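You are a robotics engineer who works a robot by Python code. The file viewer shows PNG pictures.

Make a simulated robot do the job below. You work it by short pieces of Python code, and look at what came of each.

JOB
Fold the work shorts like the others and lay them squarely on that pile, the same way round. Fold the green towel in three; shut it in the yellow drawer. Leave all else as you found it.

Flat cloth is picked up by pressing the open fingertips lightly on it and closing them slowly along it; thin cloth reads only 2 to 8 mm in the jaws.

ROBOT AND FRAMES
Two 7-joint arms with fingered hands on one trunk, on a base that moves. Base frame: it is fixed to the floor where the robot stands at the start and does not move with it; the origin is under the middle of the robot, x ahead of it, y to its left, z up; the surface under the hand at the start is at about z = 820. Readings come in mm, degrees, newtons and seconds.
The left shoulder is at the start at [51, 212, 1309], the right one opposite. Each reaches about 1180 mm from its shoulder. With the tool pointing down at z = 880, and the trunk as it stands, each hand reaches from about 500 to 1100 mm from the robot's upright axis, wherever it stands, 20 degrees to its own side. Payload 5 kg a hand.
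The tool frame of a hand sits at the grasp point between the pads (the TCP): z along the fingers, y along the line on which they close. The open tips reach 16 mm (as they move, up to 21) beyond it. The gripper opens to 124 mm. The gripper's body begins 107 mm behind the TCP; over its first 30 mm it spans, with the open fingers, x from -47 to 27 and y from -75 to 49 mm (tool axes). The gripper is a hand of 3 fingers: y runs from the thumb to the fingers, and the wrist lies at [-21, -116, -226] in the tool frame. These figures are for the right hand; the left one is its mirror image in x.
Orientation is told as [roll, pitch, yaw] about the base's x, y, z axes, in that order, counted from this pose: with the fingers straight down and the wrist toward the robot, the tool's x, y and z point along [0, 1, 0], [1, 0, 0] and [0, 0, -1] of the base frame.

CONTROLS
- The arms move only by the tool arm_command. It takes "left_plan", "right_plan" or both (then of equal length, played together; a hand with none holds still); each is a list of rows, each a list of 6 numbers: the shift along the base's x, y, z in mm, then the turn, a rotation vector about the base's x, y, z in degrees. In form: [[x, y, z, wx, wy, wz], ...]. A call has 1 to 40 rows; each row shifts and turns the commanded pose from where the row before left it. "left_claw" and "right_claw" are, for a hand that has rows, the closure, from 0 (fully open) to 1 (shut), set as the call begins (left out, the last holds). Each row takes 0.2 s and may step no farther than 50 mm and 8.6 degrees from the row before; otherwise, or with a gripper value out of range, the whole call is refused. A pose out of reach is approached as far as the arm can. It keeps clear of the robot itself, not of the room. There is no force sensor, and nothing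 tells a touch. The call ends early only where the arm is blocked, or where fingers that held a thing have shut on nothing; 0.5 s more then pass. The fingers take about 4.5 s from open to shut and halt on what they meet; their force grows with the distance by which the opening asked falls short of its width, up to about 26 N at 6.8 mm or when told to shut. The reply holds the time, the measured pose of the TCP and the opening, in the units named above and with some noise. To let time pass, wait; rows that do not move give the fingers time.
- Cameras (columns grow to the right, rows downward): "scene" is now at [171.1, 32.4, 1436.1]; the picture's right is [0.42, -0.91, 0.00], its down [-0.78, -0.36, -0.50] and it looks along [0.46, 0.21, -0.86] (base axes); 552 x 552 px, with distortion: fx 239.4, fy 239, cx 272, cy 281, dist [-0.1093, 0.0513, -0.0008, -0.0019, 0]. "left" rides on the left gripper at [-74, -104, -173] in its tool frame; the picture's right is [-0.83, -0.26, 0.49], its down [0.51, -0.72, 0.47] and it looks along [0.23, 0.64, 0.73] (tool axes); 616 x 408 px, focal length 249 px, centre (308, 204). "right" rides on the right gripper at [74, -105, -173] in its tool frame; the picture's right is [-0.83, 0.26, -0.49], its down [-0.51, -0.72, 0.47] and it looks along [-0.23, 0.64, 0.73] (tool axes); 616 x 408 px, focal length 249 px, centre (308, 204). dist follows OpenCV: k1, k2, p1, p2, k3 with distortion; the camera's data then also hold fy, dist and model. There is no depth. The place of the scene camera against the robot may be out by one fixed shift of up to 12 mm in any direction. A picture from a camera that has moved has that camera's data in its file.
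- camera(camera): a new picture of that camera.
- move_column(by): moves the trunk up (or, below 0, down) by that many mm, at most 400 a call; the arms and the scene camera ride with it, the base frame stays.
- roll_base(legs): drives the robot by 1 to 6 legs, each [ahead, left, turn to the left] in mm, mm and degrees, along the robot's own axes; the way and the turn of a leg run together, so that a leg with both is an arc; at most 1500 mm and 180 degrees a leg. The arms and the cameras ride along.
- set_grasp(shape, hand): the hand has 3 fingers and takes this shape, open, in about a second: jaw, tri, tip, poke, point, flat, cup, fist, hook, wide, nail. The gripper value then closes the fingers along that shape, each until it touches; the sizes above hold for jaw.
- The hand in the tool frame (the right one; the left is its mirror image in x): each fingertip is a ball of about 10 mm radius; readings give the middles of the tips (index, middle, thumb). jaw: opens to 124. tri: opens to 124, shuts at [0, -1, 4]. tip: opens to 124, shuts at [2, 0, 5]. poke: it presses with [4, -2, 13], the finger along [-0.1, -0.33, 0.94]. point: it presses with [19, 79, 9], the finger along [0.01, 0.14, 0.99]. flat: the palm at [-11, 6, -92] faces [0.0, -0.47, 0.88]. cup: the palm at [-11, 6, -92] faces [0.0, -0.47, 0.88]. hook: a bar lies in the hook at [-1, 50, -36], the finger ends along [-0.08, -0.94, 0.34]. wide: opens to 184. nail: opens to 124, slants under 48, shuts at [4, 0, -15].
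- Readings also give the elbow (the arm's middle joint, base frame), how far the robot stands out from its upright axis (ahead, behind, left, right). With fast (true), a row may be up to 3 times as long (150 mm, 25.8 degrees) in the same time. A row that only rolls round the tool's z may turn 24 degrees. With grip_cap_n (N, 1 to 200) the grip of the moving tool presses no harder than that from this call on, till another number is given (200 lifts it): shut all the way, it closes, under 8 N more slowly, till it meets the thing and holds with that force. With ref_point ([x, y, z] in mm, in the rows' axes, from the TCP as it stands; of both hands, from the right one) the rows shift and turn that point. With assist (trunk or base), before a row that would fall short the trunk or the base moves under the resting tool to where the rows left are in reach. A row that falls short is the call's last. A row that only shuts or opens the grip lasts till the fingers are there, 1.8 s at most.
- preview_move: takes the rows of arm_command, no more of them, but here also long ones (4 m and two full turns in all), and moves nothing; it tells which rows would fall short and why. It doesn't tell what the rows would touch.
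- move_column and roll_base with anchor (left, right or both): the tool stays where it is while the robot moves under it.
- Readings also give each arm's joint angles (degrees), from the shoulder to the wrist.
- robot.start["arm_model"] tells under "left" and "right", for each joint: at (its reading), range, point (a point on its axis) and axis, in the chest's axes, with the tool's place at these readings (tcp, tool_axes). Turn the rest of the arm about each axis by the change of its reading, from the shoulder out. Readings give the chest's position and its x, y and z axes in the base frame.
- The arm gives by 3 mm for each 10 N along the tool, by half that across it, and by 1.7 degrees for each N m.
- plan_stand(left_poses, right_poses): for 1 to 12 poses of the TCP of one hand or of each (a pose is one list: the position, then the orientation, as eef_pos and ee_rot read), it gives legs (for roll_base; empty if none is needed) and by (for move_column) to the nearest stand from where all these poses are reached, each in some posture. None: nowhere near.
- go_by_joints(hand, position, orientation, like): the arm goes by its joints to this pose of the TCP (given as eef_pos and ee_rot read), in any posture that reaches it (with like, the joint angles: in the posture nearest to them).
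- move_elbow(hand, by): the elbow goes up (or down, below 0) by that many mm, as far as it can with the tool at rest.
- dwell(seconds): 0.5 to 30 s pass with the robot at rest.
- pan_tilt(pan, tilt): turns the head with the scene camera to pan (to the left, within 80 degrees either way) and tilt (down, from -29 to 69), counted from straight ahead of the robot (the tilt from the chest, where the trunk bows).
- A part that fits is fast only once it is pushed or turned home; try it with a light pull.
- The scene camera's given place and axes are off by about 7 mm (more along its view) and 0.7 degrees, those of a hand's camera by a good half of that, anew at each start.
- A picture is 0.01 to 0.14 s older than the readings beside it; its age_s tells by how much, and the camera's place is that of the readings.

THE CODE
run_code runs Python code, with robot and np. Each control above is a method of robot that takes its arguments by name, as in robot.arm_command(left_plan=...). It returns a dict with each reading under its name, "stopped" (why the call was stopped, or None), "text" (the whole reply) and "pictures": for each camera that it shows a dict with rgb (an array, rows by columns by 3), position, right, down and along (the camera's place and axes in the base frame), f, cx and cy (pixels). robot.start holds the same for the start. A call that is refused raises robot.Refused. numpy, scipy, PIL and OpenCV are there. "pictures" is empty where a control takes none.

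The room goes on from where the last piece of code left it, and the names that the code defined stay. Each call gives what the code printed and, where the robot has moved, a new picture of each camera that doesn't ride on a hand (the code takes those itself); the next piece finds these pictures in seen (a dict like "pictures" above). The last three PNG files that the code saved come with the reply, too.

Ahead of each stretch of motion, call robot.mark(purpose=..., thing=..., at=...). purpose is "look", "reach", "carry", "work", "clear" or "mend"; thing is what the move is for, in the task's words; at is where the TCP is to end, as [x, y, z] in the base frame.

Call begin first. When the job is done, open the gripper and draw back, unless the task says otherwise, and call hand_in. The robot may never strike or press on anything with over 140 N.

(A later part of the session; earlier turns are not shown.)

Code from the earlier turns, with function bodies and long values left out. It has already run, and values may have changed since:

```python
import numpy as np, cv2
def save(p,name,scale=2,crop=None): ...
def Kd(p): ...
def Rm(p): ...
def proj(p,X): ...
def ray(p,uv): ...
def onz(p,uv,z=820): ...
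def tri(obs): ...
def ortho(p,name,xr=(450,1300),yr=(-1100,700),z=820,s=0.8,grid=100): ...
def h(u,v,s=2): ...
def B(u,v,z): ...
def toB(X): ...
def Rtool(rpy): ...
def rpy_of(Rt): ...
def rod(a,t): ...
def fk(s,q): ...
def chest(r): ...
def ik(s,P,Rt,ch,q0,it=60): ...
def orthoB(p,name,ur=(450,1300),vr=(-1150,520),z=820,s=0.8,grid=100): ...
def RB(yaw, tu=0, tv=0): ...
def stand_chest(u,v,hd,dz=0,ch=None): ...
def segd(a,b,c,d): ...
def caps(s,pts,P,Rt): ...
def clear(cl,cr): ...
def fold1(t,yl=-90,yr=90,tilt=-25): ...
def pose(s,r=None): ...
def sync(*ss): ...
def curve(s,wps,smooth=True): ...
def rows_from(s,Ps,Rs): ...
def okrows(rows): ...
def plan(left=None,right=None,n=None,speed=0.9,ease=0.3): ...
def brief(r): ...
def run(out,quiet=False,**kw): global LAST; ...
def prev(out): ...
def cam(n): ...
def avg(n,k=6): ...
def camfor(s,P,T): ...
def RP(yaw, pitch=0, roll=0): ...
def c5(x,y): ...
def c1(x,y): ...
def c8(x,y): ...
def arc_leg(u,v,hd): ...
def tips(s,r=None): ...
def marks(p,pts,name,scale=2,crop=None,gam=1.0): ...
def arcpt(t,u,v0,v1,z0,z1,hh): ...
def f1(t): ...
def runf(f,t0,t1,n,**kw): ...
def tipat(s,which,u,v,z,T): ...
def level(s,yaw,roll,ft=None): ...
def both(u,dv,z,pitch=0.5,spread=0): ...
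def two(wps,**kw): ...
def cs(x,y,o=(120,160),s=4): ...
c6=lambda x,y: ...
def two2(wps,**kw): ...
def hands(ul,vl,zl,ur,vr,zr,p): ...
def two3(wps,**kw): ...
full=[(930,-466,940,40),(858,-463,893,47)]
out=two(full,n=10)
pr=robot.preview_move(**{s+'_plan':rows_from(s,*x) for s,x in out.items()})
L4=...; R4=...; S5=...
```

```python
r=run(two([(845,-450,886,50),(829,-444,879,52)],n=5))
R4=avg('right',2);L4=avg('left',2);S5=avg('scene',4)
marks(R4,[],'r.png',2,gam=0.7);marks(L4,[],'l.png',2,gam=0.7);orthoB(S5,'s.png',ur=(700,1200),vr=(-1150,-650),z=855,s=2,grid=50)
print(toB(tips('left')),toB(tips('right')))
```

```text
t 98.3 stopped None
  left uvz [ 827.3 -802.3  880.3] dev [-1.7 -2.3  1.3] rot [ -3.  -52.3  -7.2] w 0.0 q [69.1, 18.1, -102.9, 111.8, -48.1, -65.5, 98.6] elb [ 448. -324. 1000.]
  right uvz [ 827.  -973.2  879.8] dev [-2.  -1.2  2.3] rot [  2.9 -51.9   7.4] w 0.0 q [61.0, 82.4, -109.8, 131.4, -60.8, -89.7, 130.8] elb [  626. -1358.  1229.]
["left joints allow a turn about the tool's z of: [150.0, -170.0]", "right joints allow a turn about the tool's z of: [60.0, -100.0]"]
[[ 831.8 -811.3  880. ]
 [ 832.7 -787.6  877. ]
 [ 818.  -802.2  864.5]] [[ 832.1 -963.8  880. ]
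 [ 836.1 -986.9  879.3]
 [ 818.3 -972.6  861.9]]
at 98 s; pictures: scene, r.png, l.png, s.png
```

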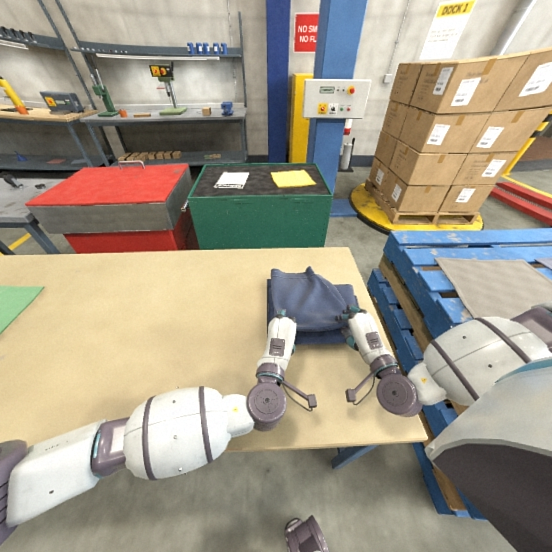

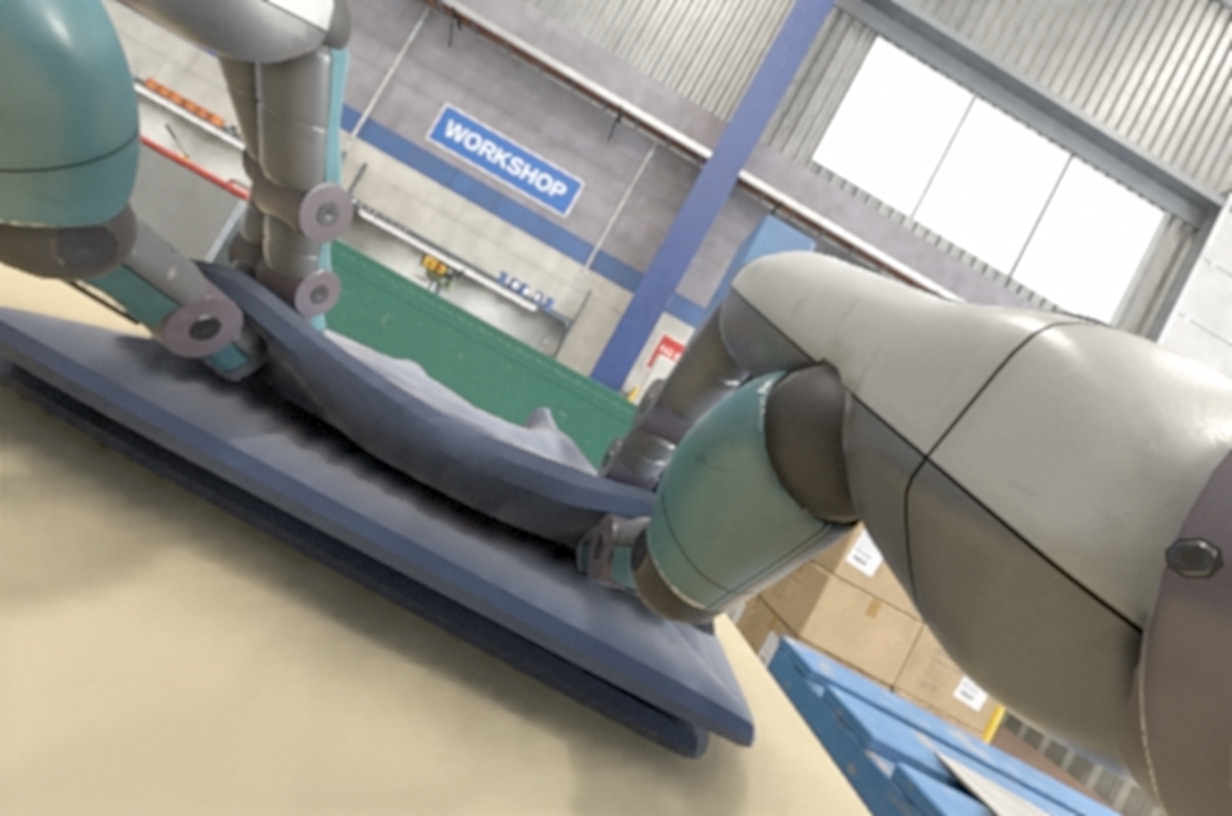

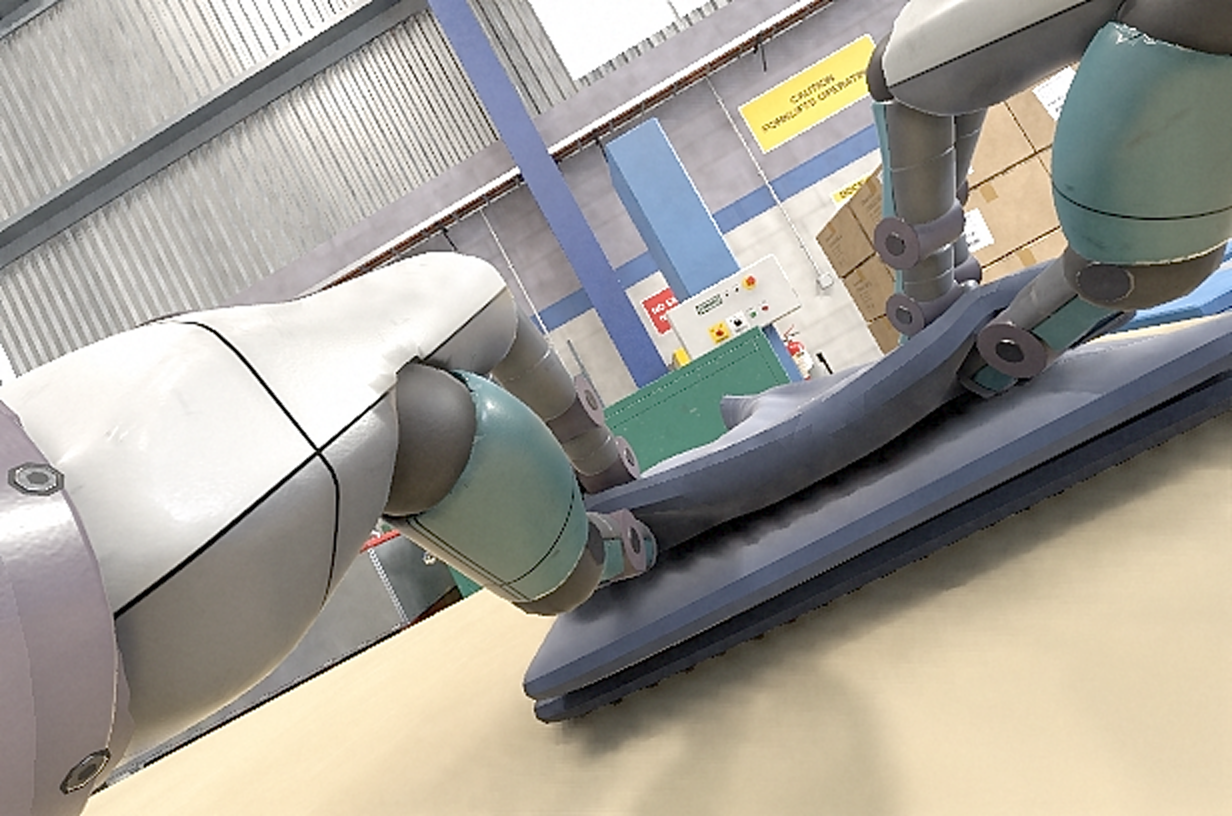

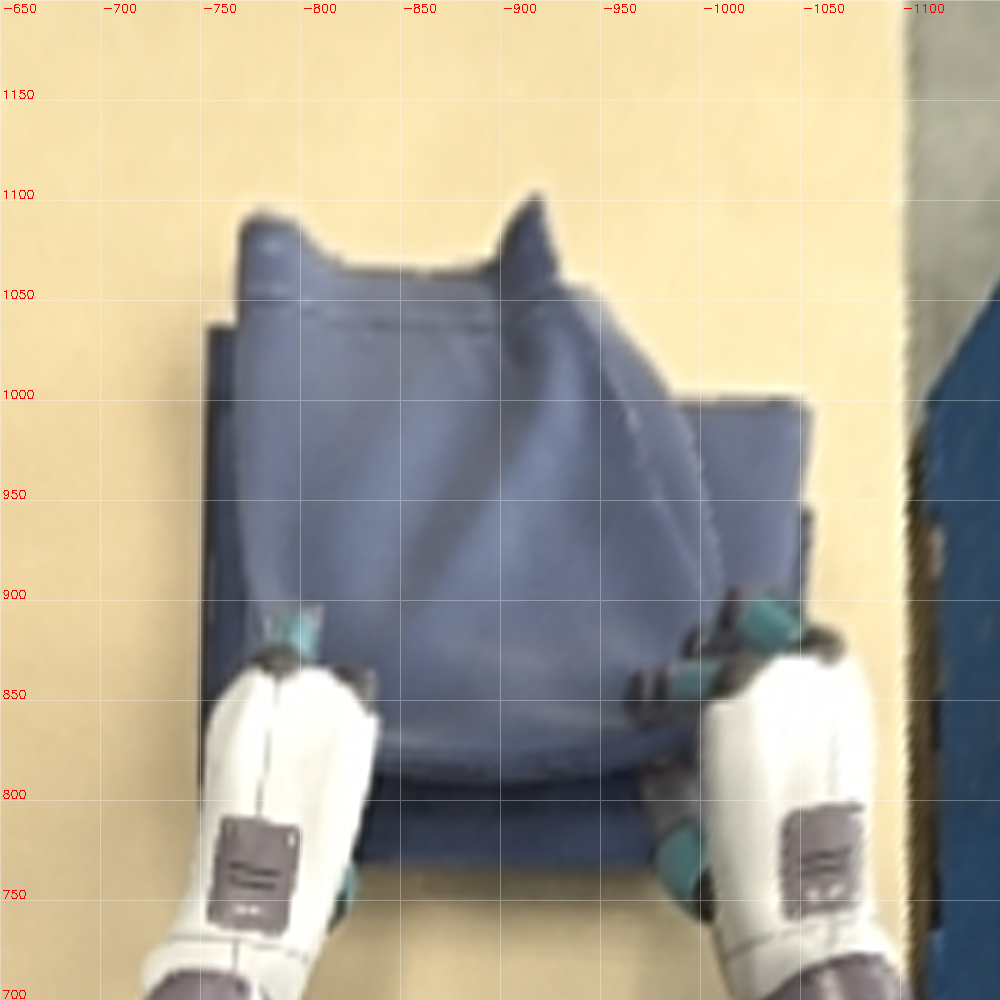

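```python
r=run(two([(814,-440,877,54)],n=3))
robot.mark(purpose="clear",thing="work shorts",at=list(B(740,-968,905)))
r=run(two([(814,-440,878,54)],n=5),left_claw=0.8,right_claw=0.8)
print(r['left_fingertips'],r['right_fingertips'])
out=two([(785,-440,881,52),(748,-440,900,42)],n=6)
pr=robot.preview_move(**{s+'_plan':rows_from(s,*x) for s,x in out.items()});print(pr['text'])
r=run(out)
R4=avg('right',2);L4=avg('left',2);S5=avg('scene',4)
marks(R4,[],'r.png',2,gam=0.7);marks(L4,[],'l.png',2,gam=0.7);orthoB(S5,'s.png',ur=(700,1200),vr=(-1150,-650),z=855,s=2,grid=50)
```

```text
t 102.4 stopped None
  left uvz [ 812.  -798.5  878.4] dev [-2.  -2.5  1.4] rot [ -2.7 -54.2  -7.3] w 0.0 q [67.7, 19.2, -103.6, 112.6, -52.1, -66.4, 99.3] elb [ 436. -320.  993.]
  right uvz [ 812.6 -969.6  878. ] dev [-1.4 -1.6  2.5] rot [  3.3 -54.    6.9] w 0.0 q [59.1, 80.6, -110.4, 131.1, -63.8, -93.7, 130.5] elb [  630. -1353.  1216.]
["left joints allow a turn about the tool's z of: [150.0, -170.0]", "right joints allow a turn about the tool's z of: [170.0, -100.0]"]
t 105.0 stopped None
  left uvz [ 812.5 -798.4  878.2] dev [-1.5 -2.4  0.2] rot [ -2.6 -54.2  -7.2] w 24.3 q [67.6, 19.2, -103.5, 112.5, -52.0, -66.3, 99.3] elb [ 435. -320.  992.]
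  right uvz [ 813.1 -969.   879.9] dev [-0.9 -1.   3.4] rot [  3.4 -54.1   6.9] w 24.3 q [59.2, 80.8, -110.3, 131.3, -63.7, -93.6, 130.4] elb [  630. -1353.  1217.]
["left joints allow a turn about the tool's z of: [150.0, -170.0]", "right joints allow a turn about the tool's z of: [170.0, -100.0]"]
[[-8.1, 21.6, 4.9], [14.7, 21.7, 5.0], [-0.4, -23.0, 3.4]] [[7.8, 21.6, 4.8], [-15.1, 22.8, 4.5], [-0.2, -23.0, 4.0]]
every row is in reach
left fingertips at the last pose, as now bent (base frame): [[897.0, -658.0, 912.0], [897.0, -635.0, 911.0], [863.0, -652.0, 882.0]]
right fingertips at the last pose, as now bent (base frame): [[925.0, -806.0, 911.0], [933.0, -828.0, 912.0], [895.0, -824.0, 881.0]]
t 107.4 stopped None
  left uvz [ 746.2 -798.3  900.2] dev [-1.8 -2.3  0.2] rot [ -2.7 -42.   -7.3] w 24.3 q [69.1, 21.4, -103.1, 125.5, -35.1, -73.4, 87.2] elb [ 432. -302. 1004.]
  right uvz [ 747.  -970.   899.6] dev [-1.  -2.   1.1] rot [  3.2 -42.1   6.9] w 24.8 q [58.0, 86.6, -111.5, 143.2, -57.4, -89.9, 125.4] elb [  605. -1376.  1254.]
["left joints allow a turn about the tool's z of: [150.0, -140.0]", "right joints allow a turn about the tool's z of: [10.0, -160.0]"]
at 107 s; pictures: scene, r.png, l.png, s.png
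```

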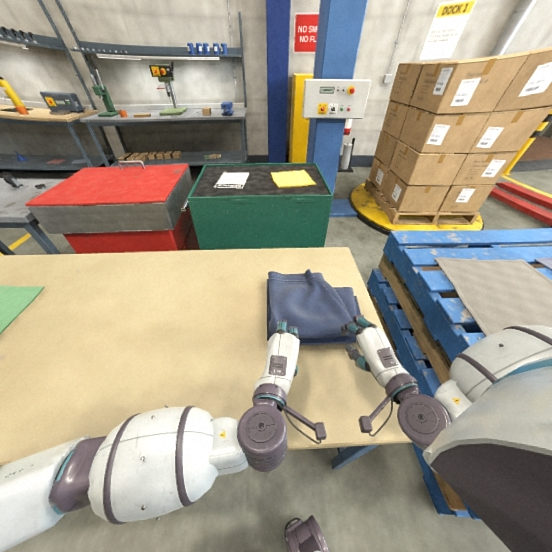

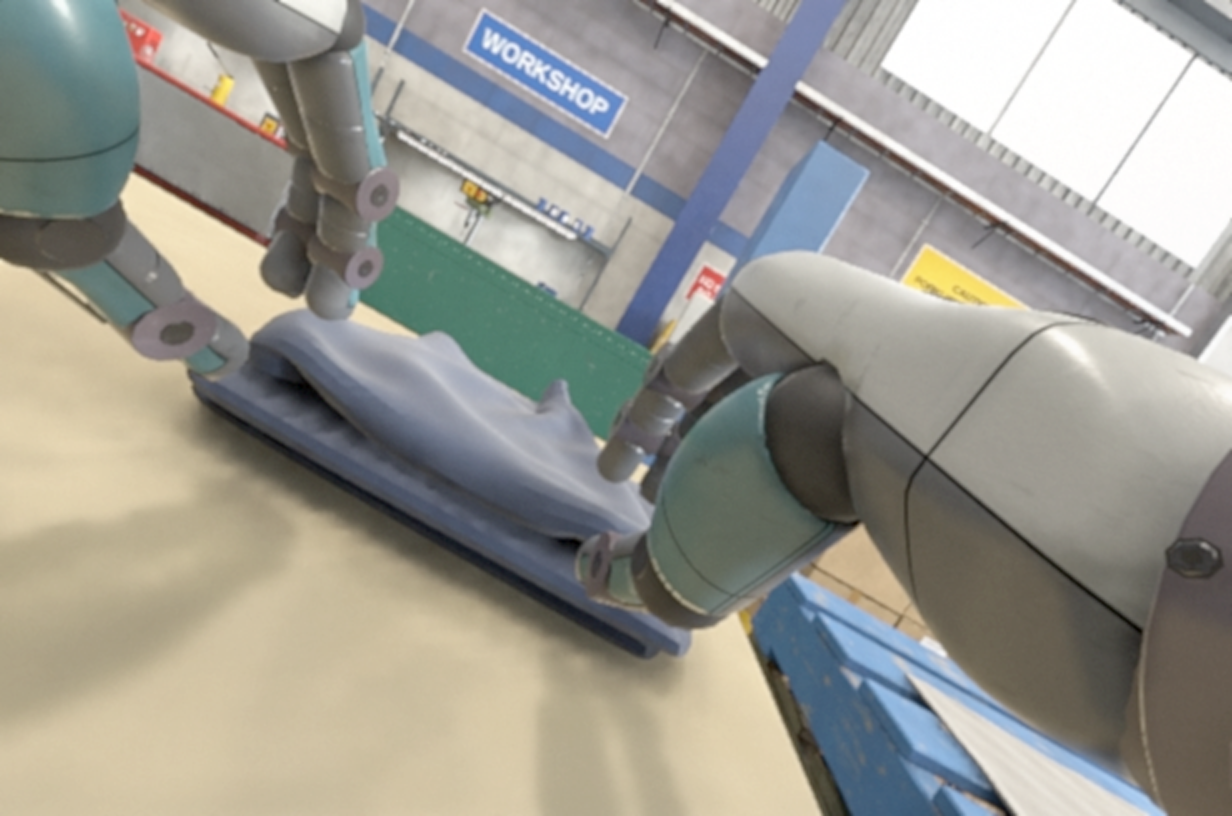

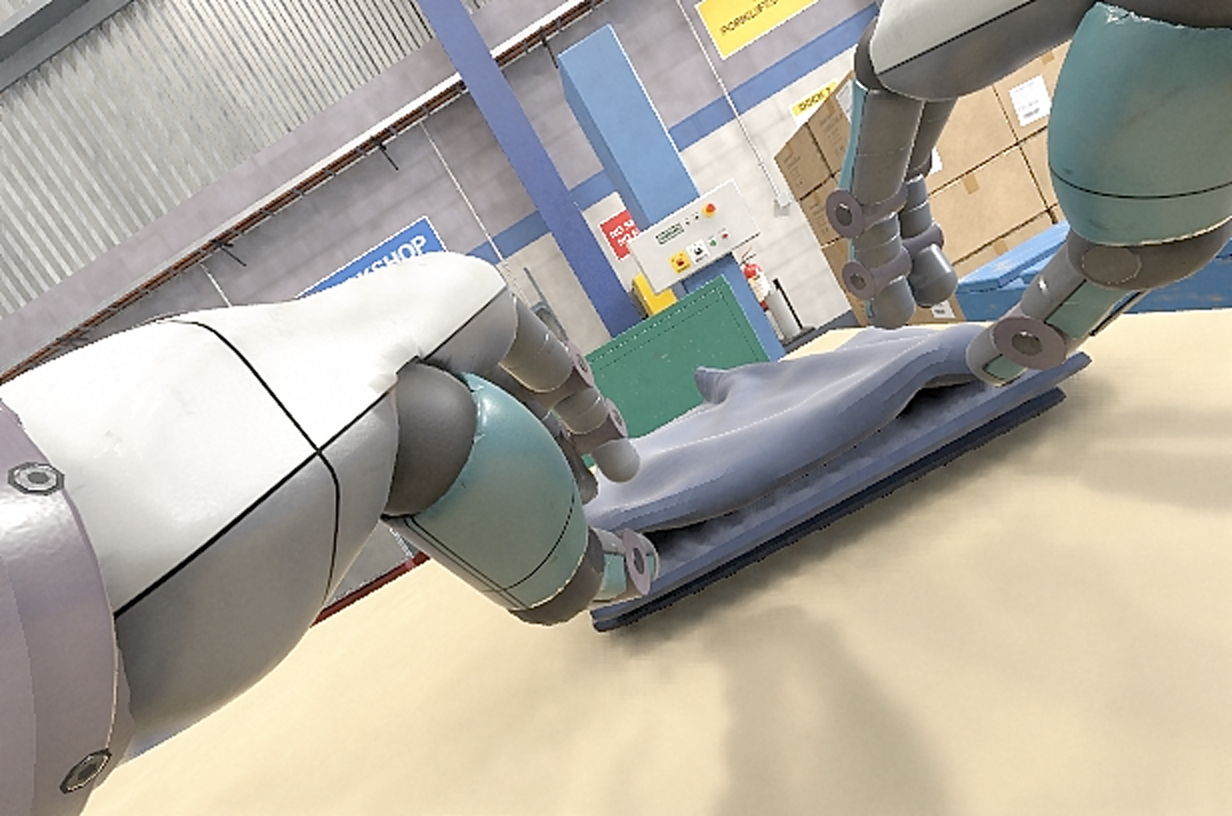

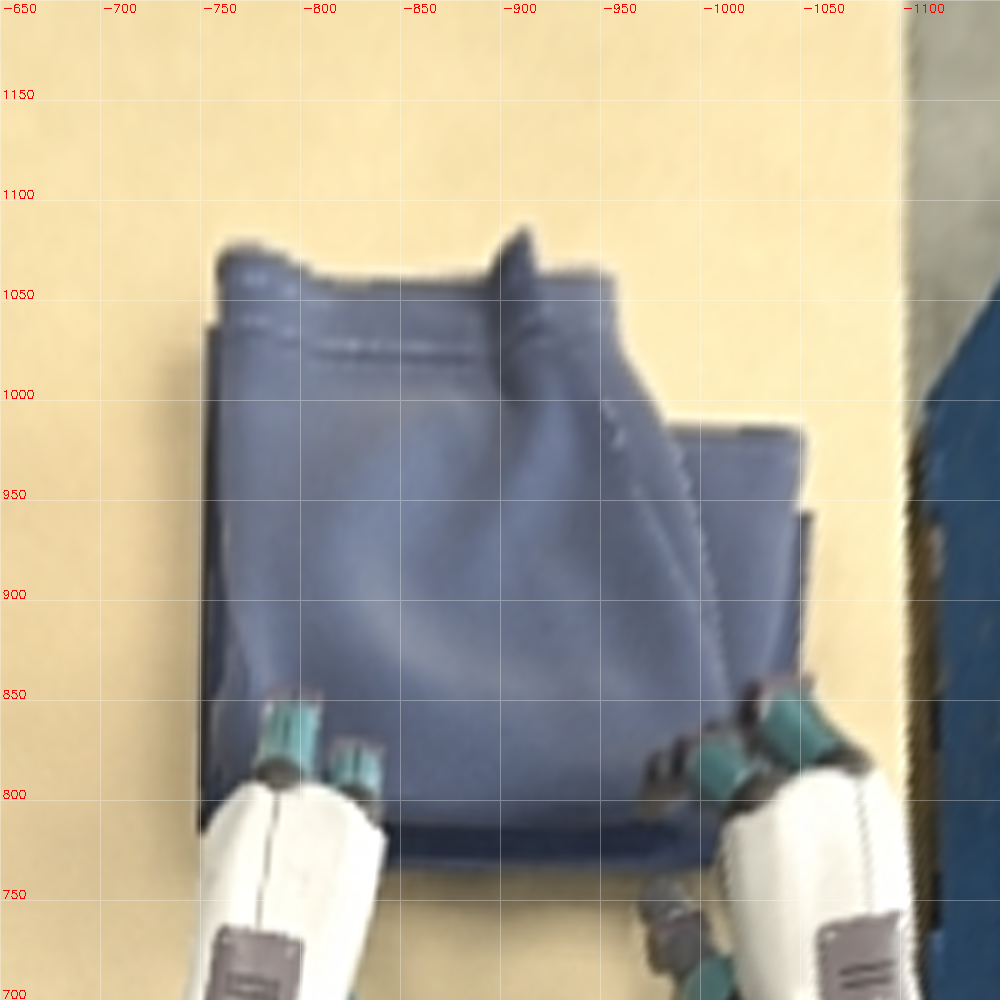

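```python
def so(u,v,z=855,p=None): return proj(p or S5,[B(u,v,z)])[0]
for nm,obs in dict(corner=[(S5,so(1086,-913)),(R4,h(560,381)),(L4,h(699,370))],loop=[(S5,so(1078,-772)),(R4,h(440,333))],waistR=[(S5,so(1064,-955)),(L4,h(862,330))],
   pileNL=[(R4,h(190,373)),(L4,h(591,612))],pileNR=[(R4,h(688,640)),(L4,h(1088,359))]).items():
    X,e=tri(obs);print(nm,toB(X),e)
marks(R4,[],'r.png',5,(80,130,360,340),gam=0.6);marks(L4,[],'l.png',5,(280,140,560,330),gam=0.6)
marks(S5,[],'s.png',8,(250,250,380,360),gam=0.7)
```

```text
corner [1045.4 -899.5  892.7] [array([-1. , -0.2]), array([-1.9, -0. ]), array([ 2.5, -2.5])]
loop [1058.2 -771.7  873.6] [array([ 0.1, -0.1]), array([-0.2, -0. ])]
waistR [1035.7 -995.6  856.3] [array([12.3,  4.7]), array([-26.2,   8.6])]
pileNL [ 802.2 -748.7  836.3] [array([ 1.6, -1.9]), array([1.1, 2. ])]
pileNR [  831.2 -1063.5   817.6] [array([-1.8,  3.2]), array([-2.4, -3.3])]
at 107 s; pictures: r.png, l.png, s.png
```

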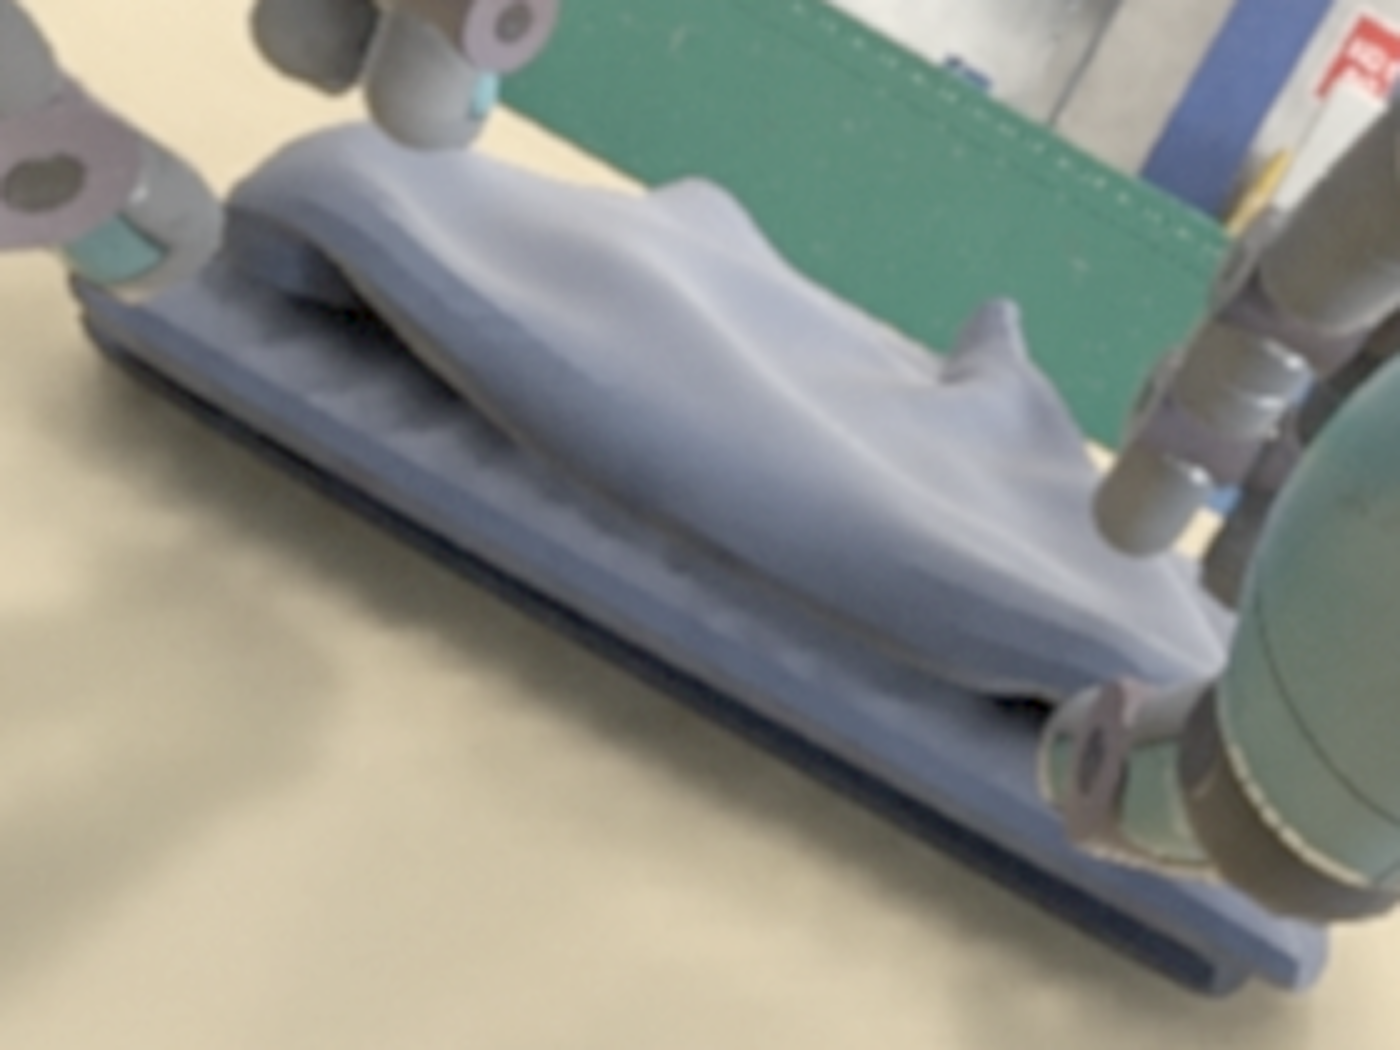

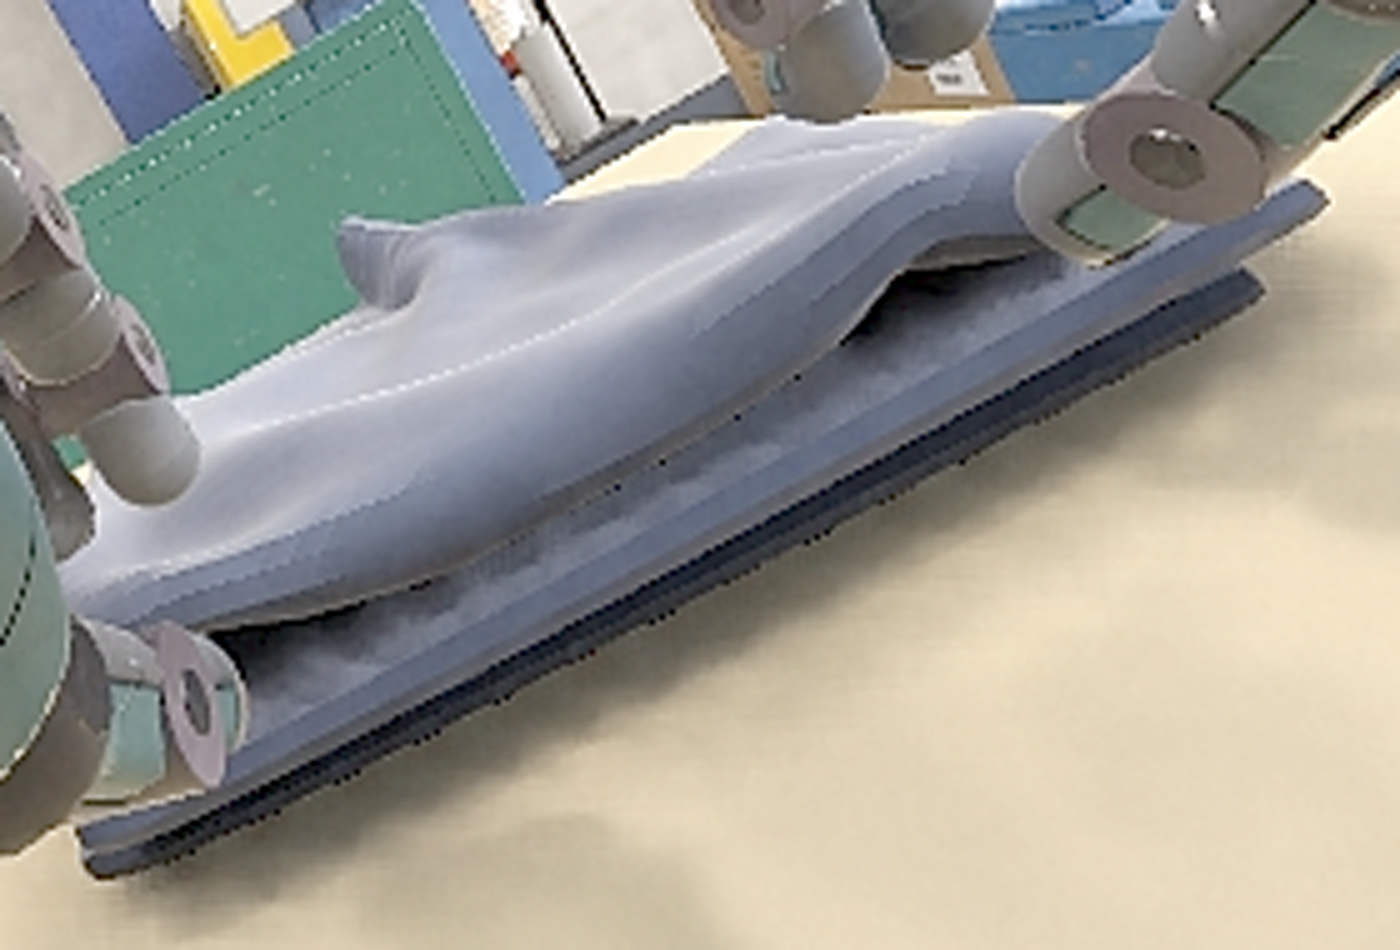

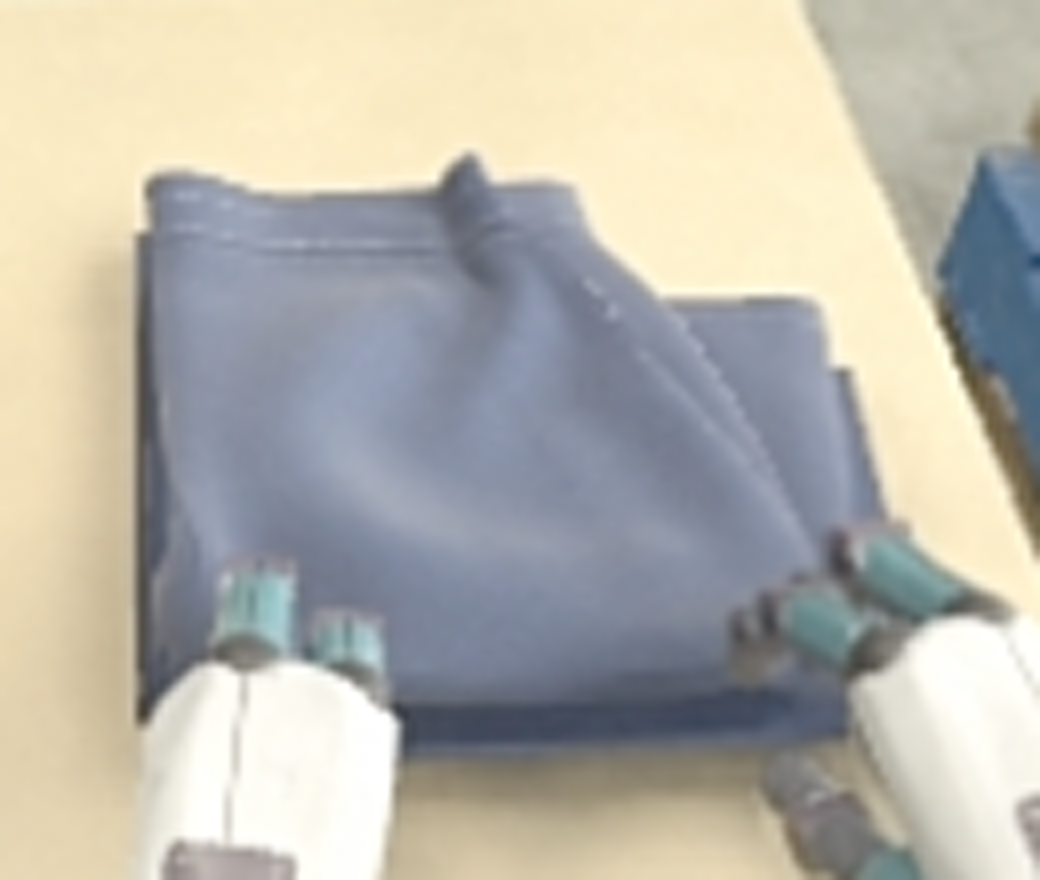

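```python
TLp=RP(-35,0,0);TRp=RP(50,0,0)
out=plan(left=[(B(785,-800,925),RP(-18,22,-2)),(B(838,-814,912),TLp),(B(842,-815,866),TLp)],
         right=[(B(820,-975,935),RP(15,30,2)),(B(1000,-880,930),RP(45,4,0)),(B(1028,-858,882),TRp)],n=15)
pr=robot.preview_move(**{s+'_plan':rows_from(s,*x) for s,x in out.items()});print(pr['text'])
if 'fall short' not in pr['text']:
    robot.mark(purpose="work",thing="work shorts",at=list(B(1028,-945,866)))
    r=run(out,left_claw=0.48,right_claw=0.95)
    R4=avg('right',2);L4=avg('left',2);S5=avg('scene',4)
    marks(R4,[],'r.png',2,gam=0.7);marks(L4,[],'l.png',2,gam=0.7);print(toB(tips('right')))
```

```text
right hand would fall short: row 2 (row 2: joint 4 at its end (1 is at the shoulder); short by 23.0 mm and 4.0 degrees; another posture of the arm reaches the last pose; with assist the robot looks for a place from which the rows are in reach)
left fingertips at the last pose, as now bent (base frame): [[990.0, -669.0, 861.0], [1000.0, -648.0, 861.0], [952.0, -643.0, 862.0]]
right fingertips at the last pose, as now bent (base frame): [[1169.0, -638.0, 878.0], [1189.0, -649.0, 879.0], [1153.0, -681.0, 879.0]]
at 107 s; pictures: scene
```

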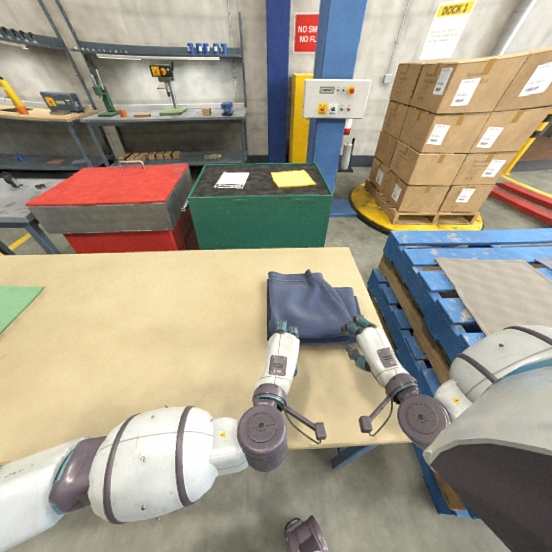

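```python
out=plan(left=[(B(785,-800,925),RP(-18,22,-2)),(B(838,-814,912),TLp),(B(842,-815,866),TLp)],
         right=[(B(815,-975,922),RP(9,42,3)),(B(900,-945,932),RP(22,28,2)),(B(1005,-875,925),RP(45,4,0)),(B(1028,-858,882),TRp)],n=15)
pr=robot.preview_move(**{s+'_plan':rows_from(s,*x) for s,x in out.items()});print(pr['text'])
if 'fall short' not in pr['text']:
    robot.mark(purpose="work",thing="work shorts",at=list(B(1028,-945,866)))
    r=run(out,left_claw=0.48,right_claw=0.95)
    R4=avg('right',2);L4=avg('left',2);S5=avg('scene',4)
    marks(R4,[],'r.png',2,gam=0.7);marks(L4,[],'l.png',2,gam=0.7);print(toB(tips('right')))
```

```text
every row is in reach
left fingertips at the last pose, as now bent (base frame): [[990.0, -669.0, 861.0], [1000.0, -648.0, 861.0], [952.0, -643.0, 862.0]]
right fingertips at the last pose, as now bent (base frame): [[1168.0, -638.0, 878.0], [1189.0, -648.0, 879.0], [1153.0, -681.0, 879.0]]
t 111.7 stopped None
  left uvz [ 840.6 -817.2  873.6] dev [-1.4 -2.2  7.6] rot [  0.2  -1.4 -35. ] w 63.2 q [97.1, 9.6, -103.5, 103.7, 44.7, -49.7, 49.6] elb [ 583. -335. 1196.]
  right uvz [1026.5 -860.1  884. ] dev [-1.5 -2.1  2. ] rot [ 0.2  0.1 50. ] w 5.0 q [82.7, 73.4, -81.9, 102.7, 72.2, -37.6, 10.0] elb [  707. -1296.  1236.]
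["left joints allow a turn about the tool's z of: [140.0, -140.0]", "right joints allow a turn about the tool's z of: [160.0, -170.0]"]
[[1028.3 -845.9  878.4]
 [1045.6 -860.9  879.6]
 [1017.5 -871.   880. ]]
at 112 s; pictures: scene, r.png, l.png
```

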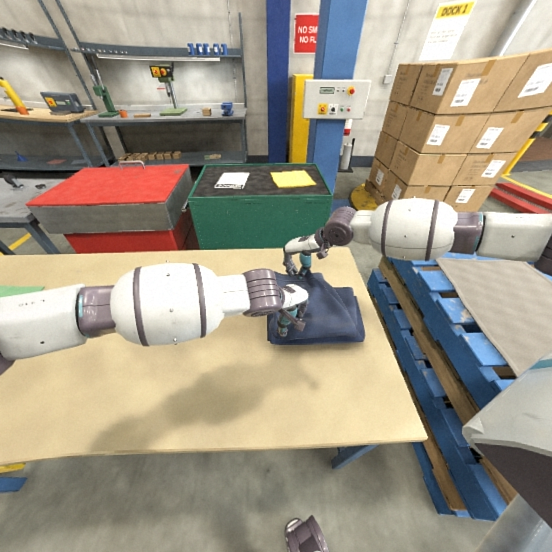

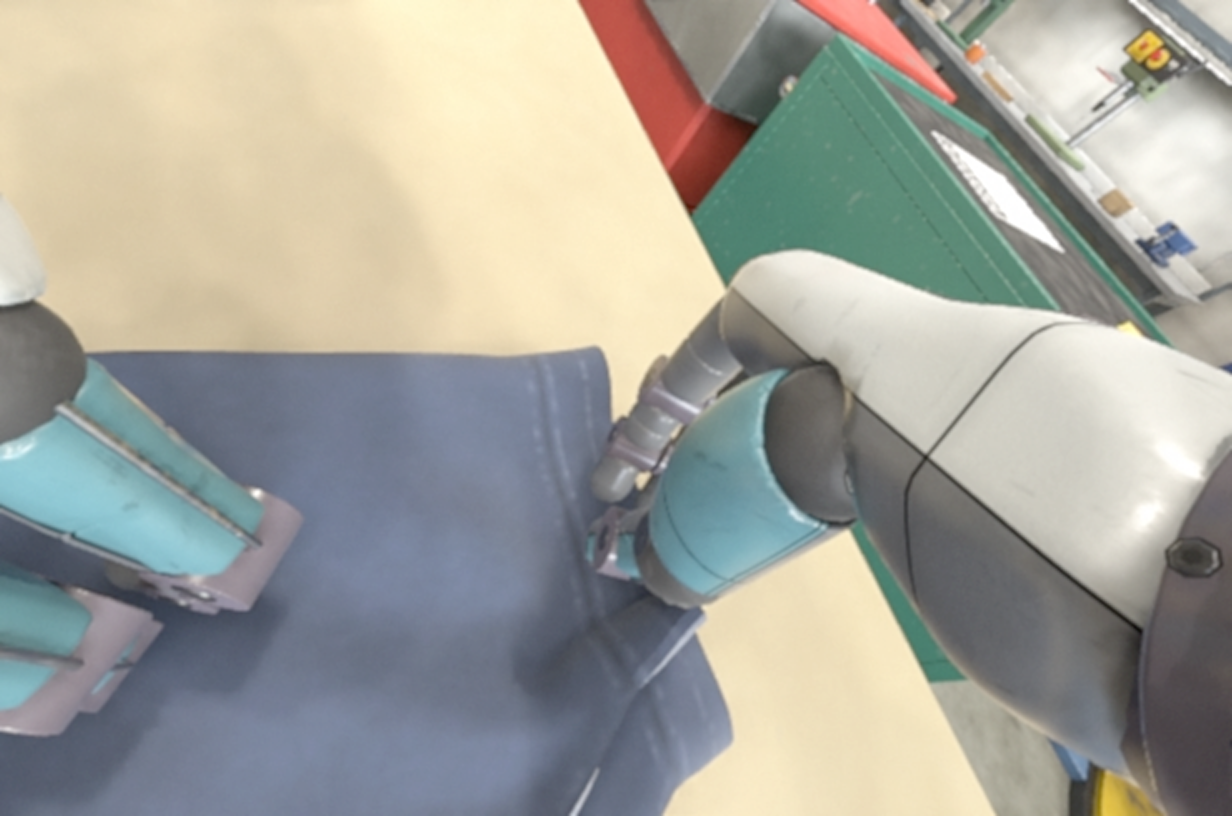

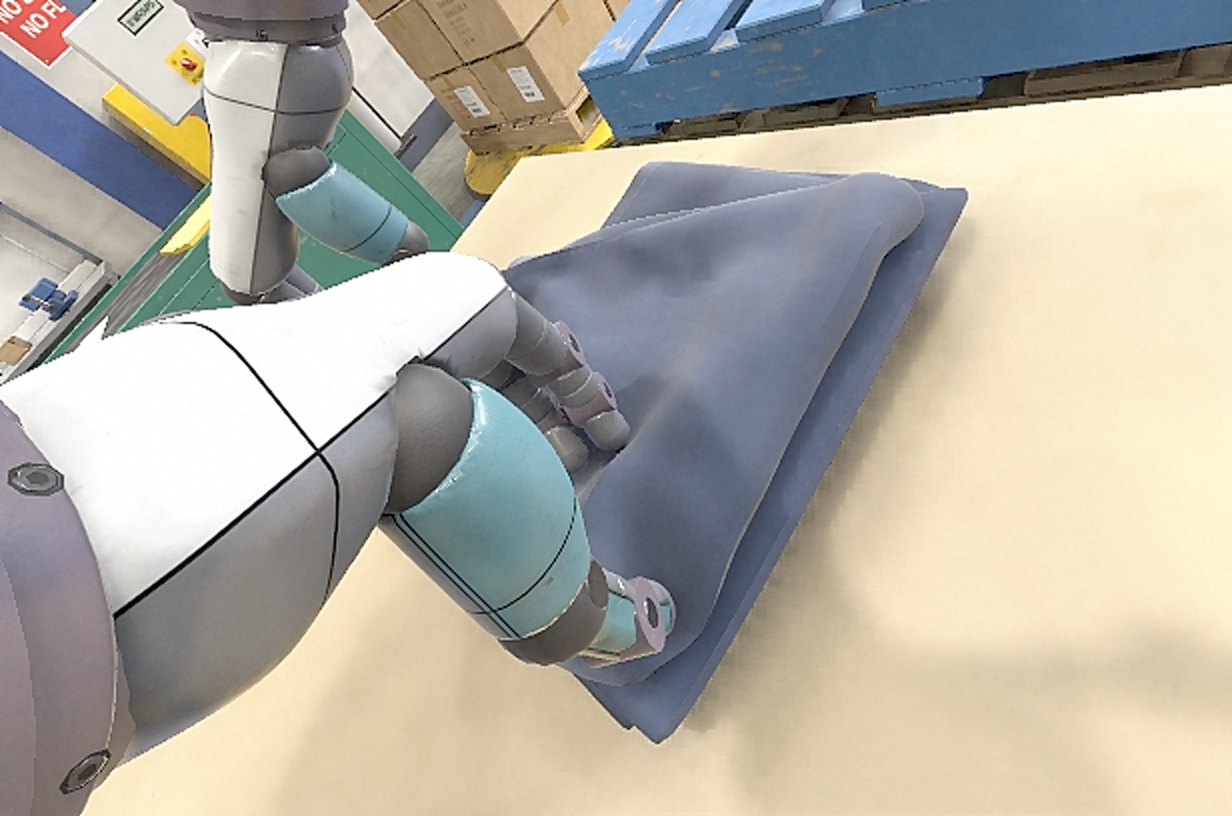

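```python
r=run(plan(left=[(B(842,-815,871),TLp)],right=[(B(1030,-880,877),TRp),(B(1032,-905,868),TRp),(B(1032,-932,865),TRp)],n=7))
R4=avg('right',2);L4=avg('left',2);S5=avg('scene',4)
marks(R4,[],'r.png',2,gam=0.7);marks(S5,[],'s.png',8,(250,240,380,360),gam=0.7);print(toB(tips('right')))
```

```text
t 114.9 stopped None
  left uvz [ 840.3 -817.1  875.1] dev [-1.7 -2.1  4.1] rot [  0.2  -0.8 -35. ] w 67.4 q [97.9, 9.4, -103.9, 103.6, 45.7, -49.6, 49.6] elb [ 586. -337. 1202.]
  right uvz [1031.  -932.6  869.3] dev [-1.  -0.6  4.3] rot [ 0.3 -0.2 50. ] w 7.4 q [79.5, 78.6, -81.5, 100.4, 81.6, -33.0, -1.8] elb [  677. -1325.  1249.]
["left joints allow a turn about the tool's z of: [190.0, -140.0]", "right joints allow a turn about the tool's z of: [160.0, -170.0]"]
[[1032.2 -916.4  863.9]
 [1050.6 -932.8  864.2]
 [1023.5 -942.   866.5]]
at 115 s; pictures: scene, r.png, s.png
```

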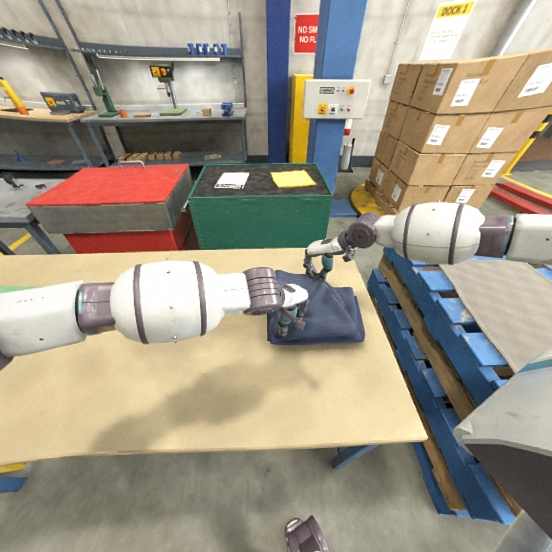

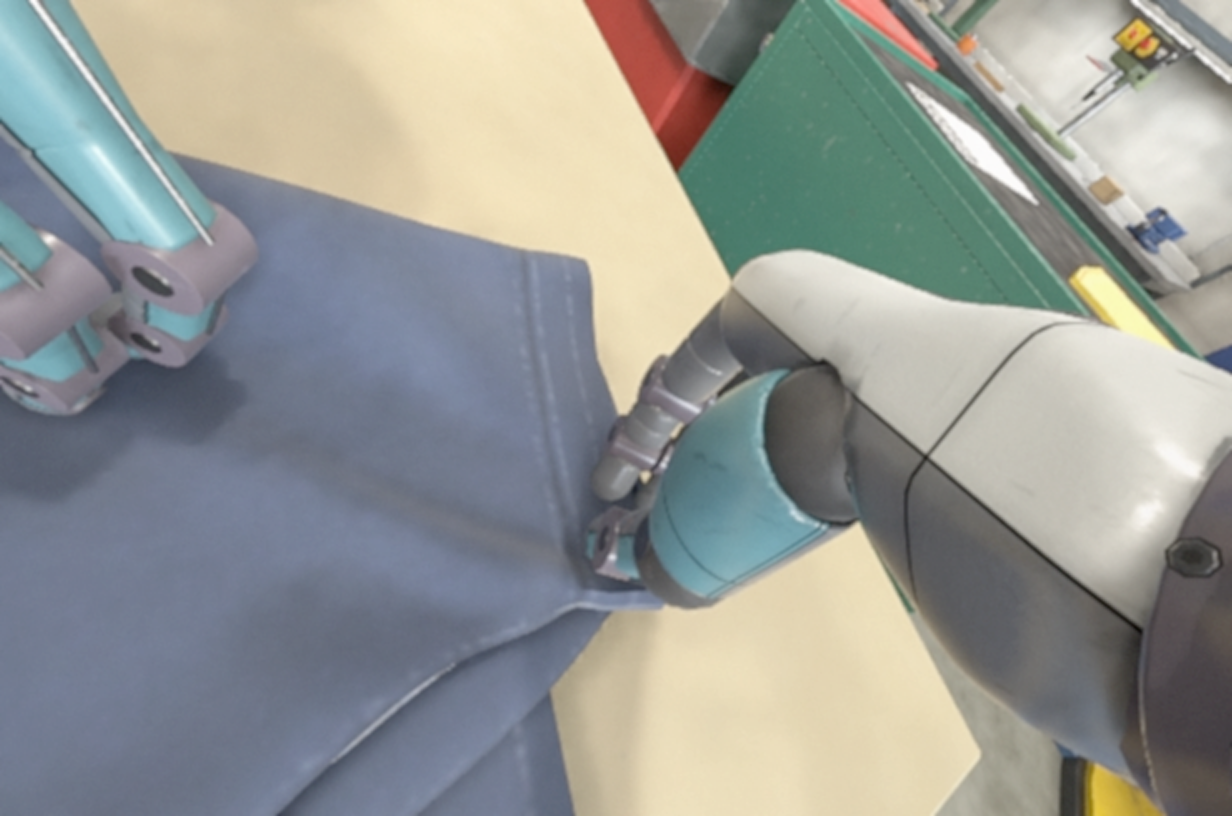

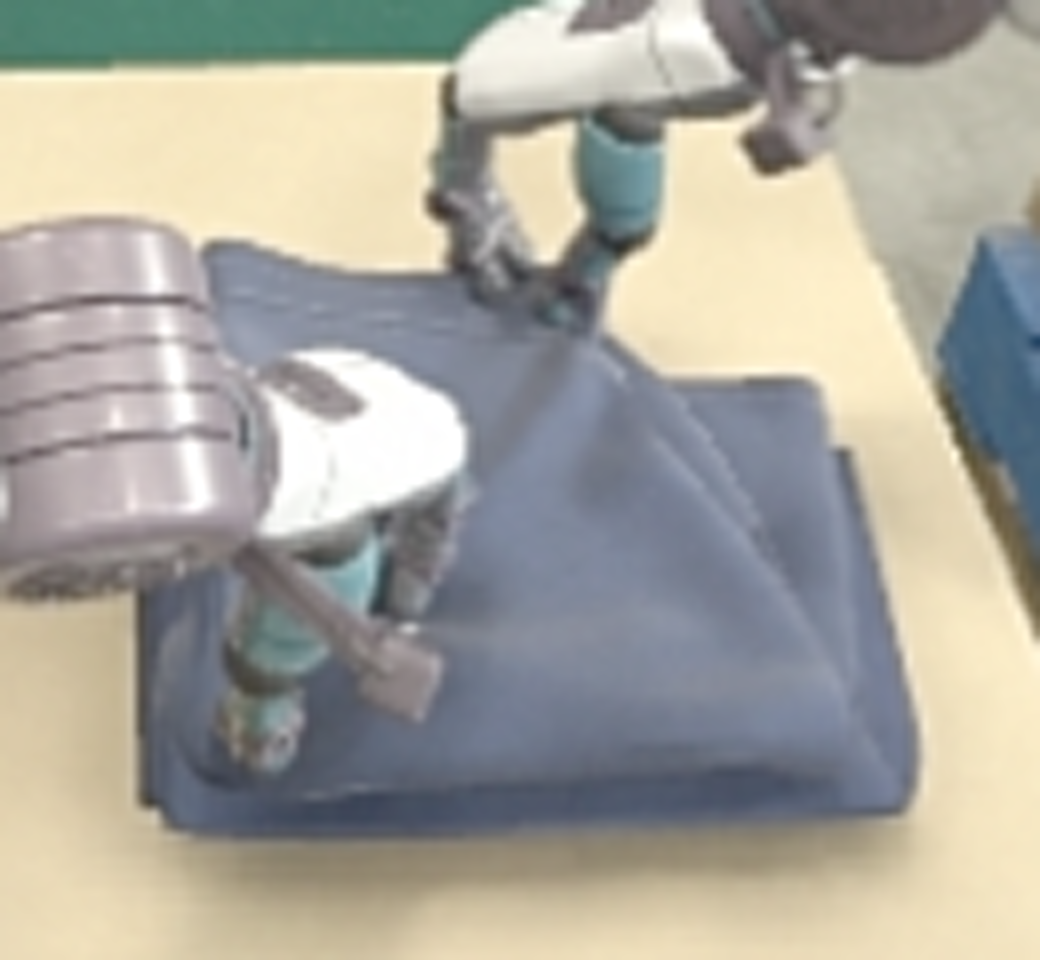

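```python
orthoB(S5,'s.png',ur=(700,1200),vr=(-1150,-650),z=855,s=2,grid=50)
orthoB(R4,'r.png',ur=(800,1150),vr=(-1100,-700),z=858,s=2,grid=50)
marks(L4,[],'l.png',2,gam=0.7)
```

```text
at 115 s; pictures: s.png, r.png, l.png
```

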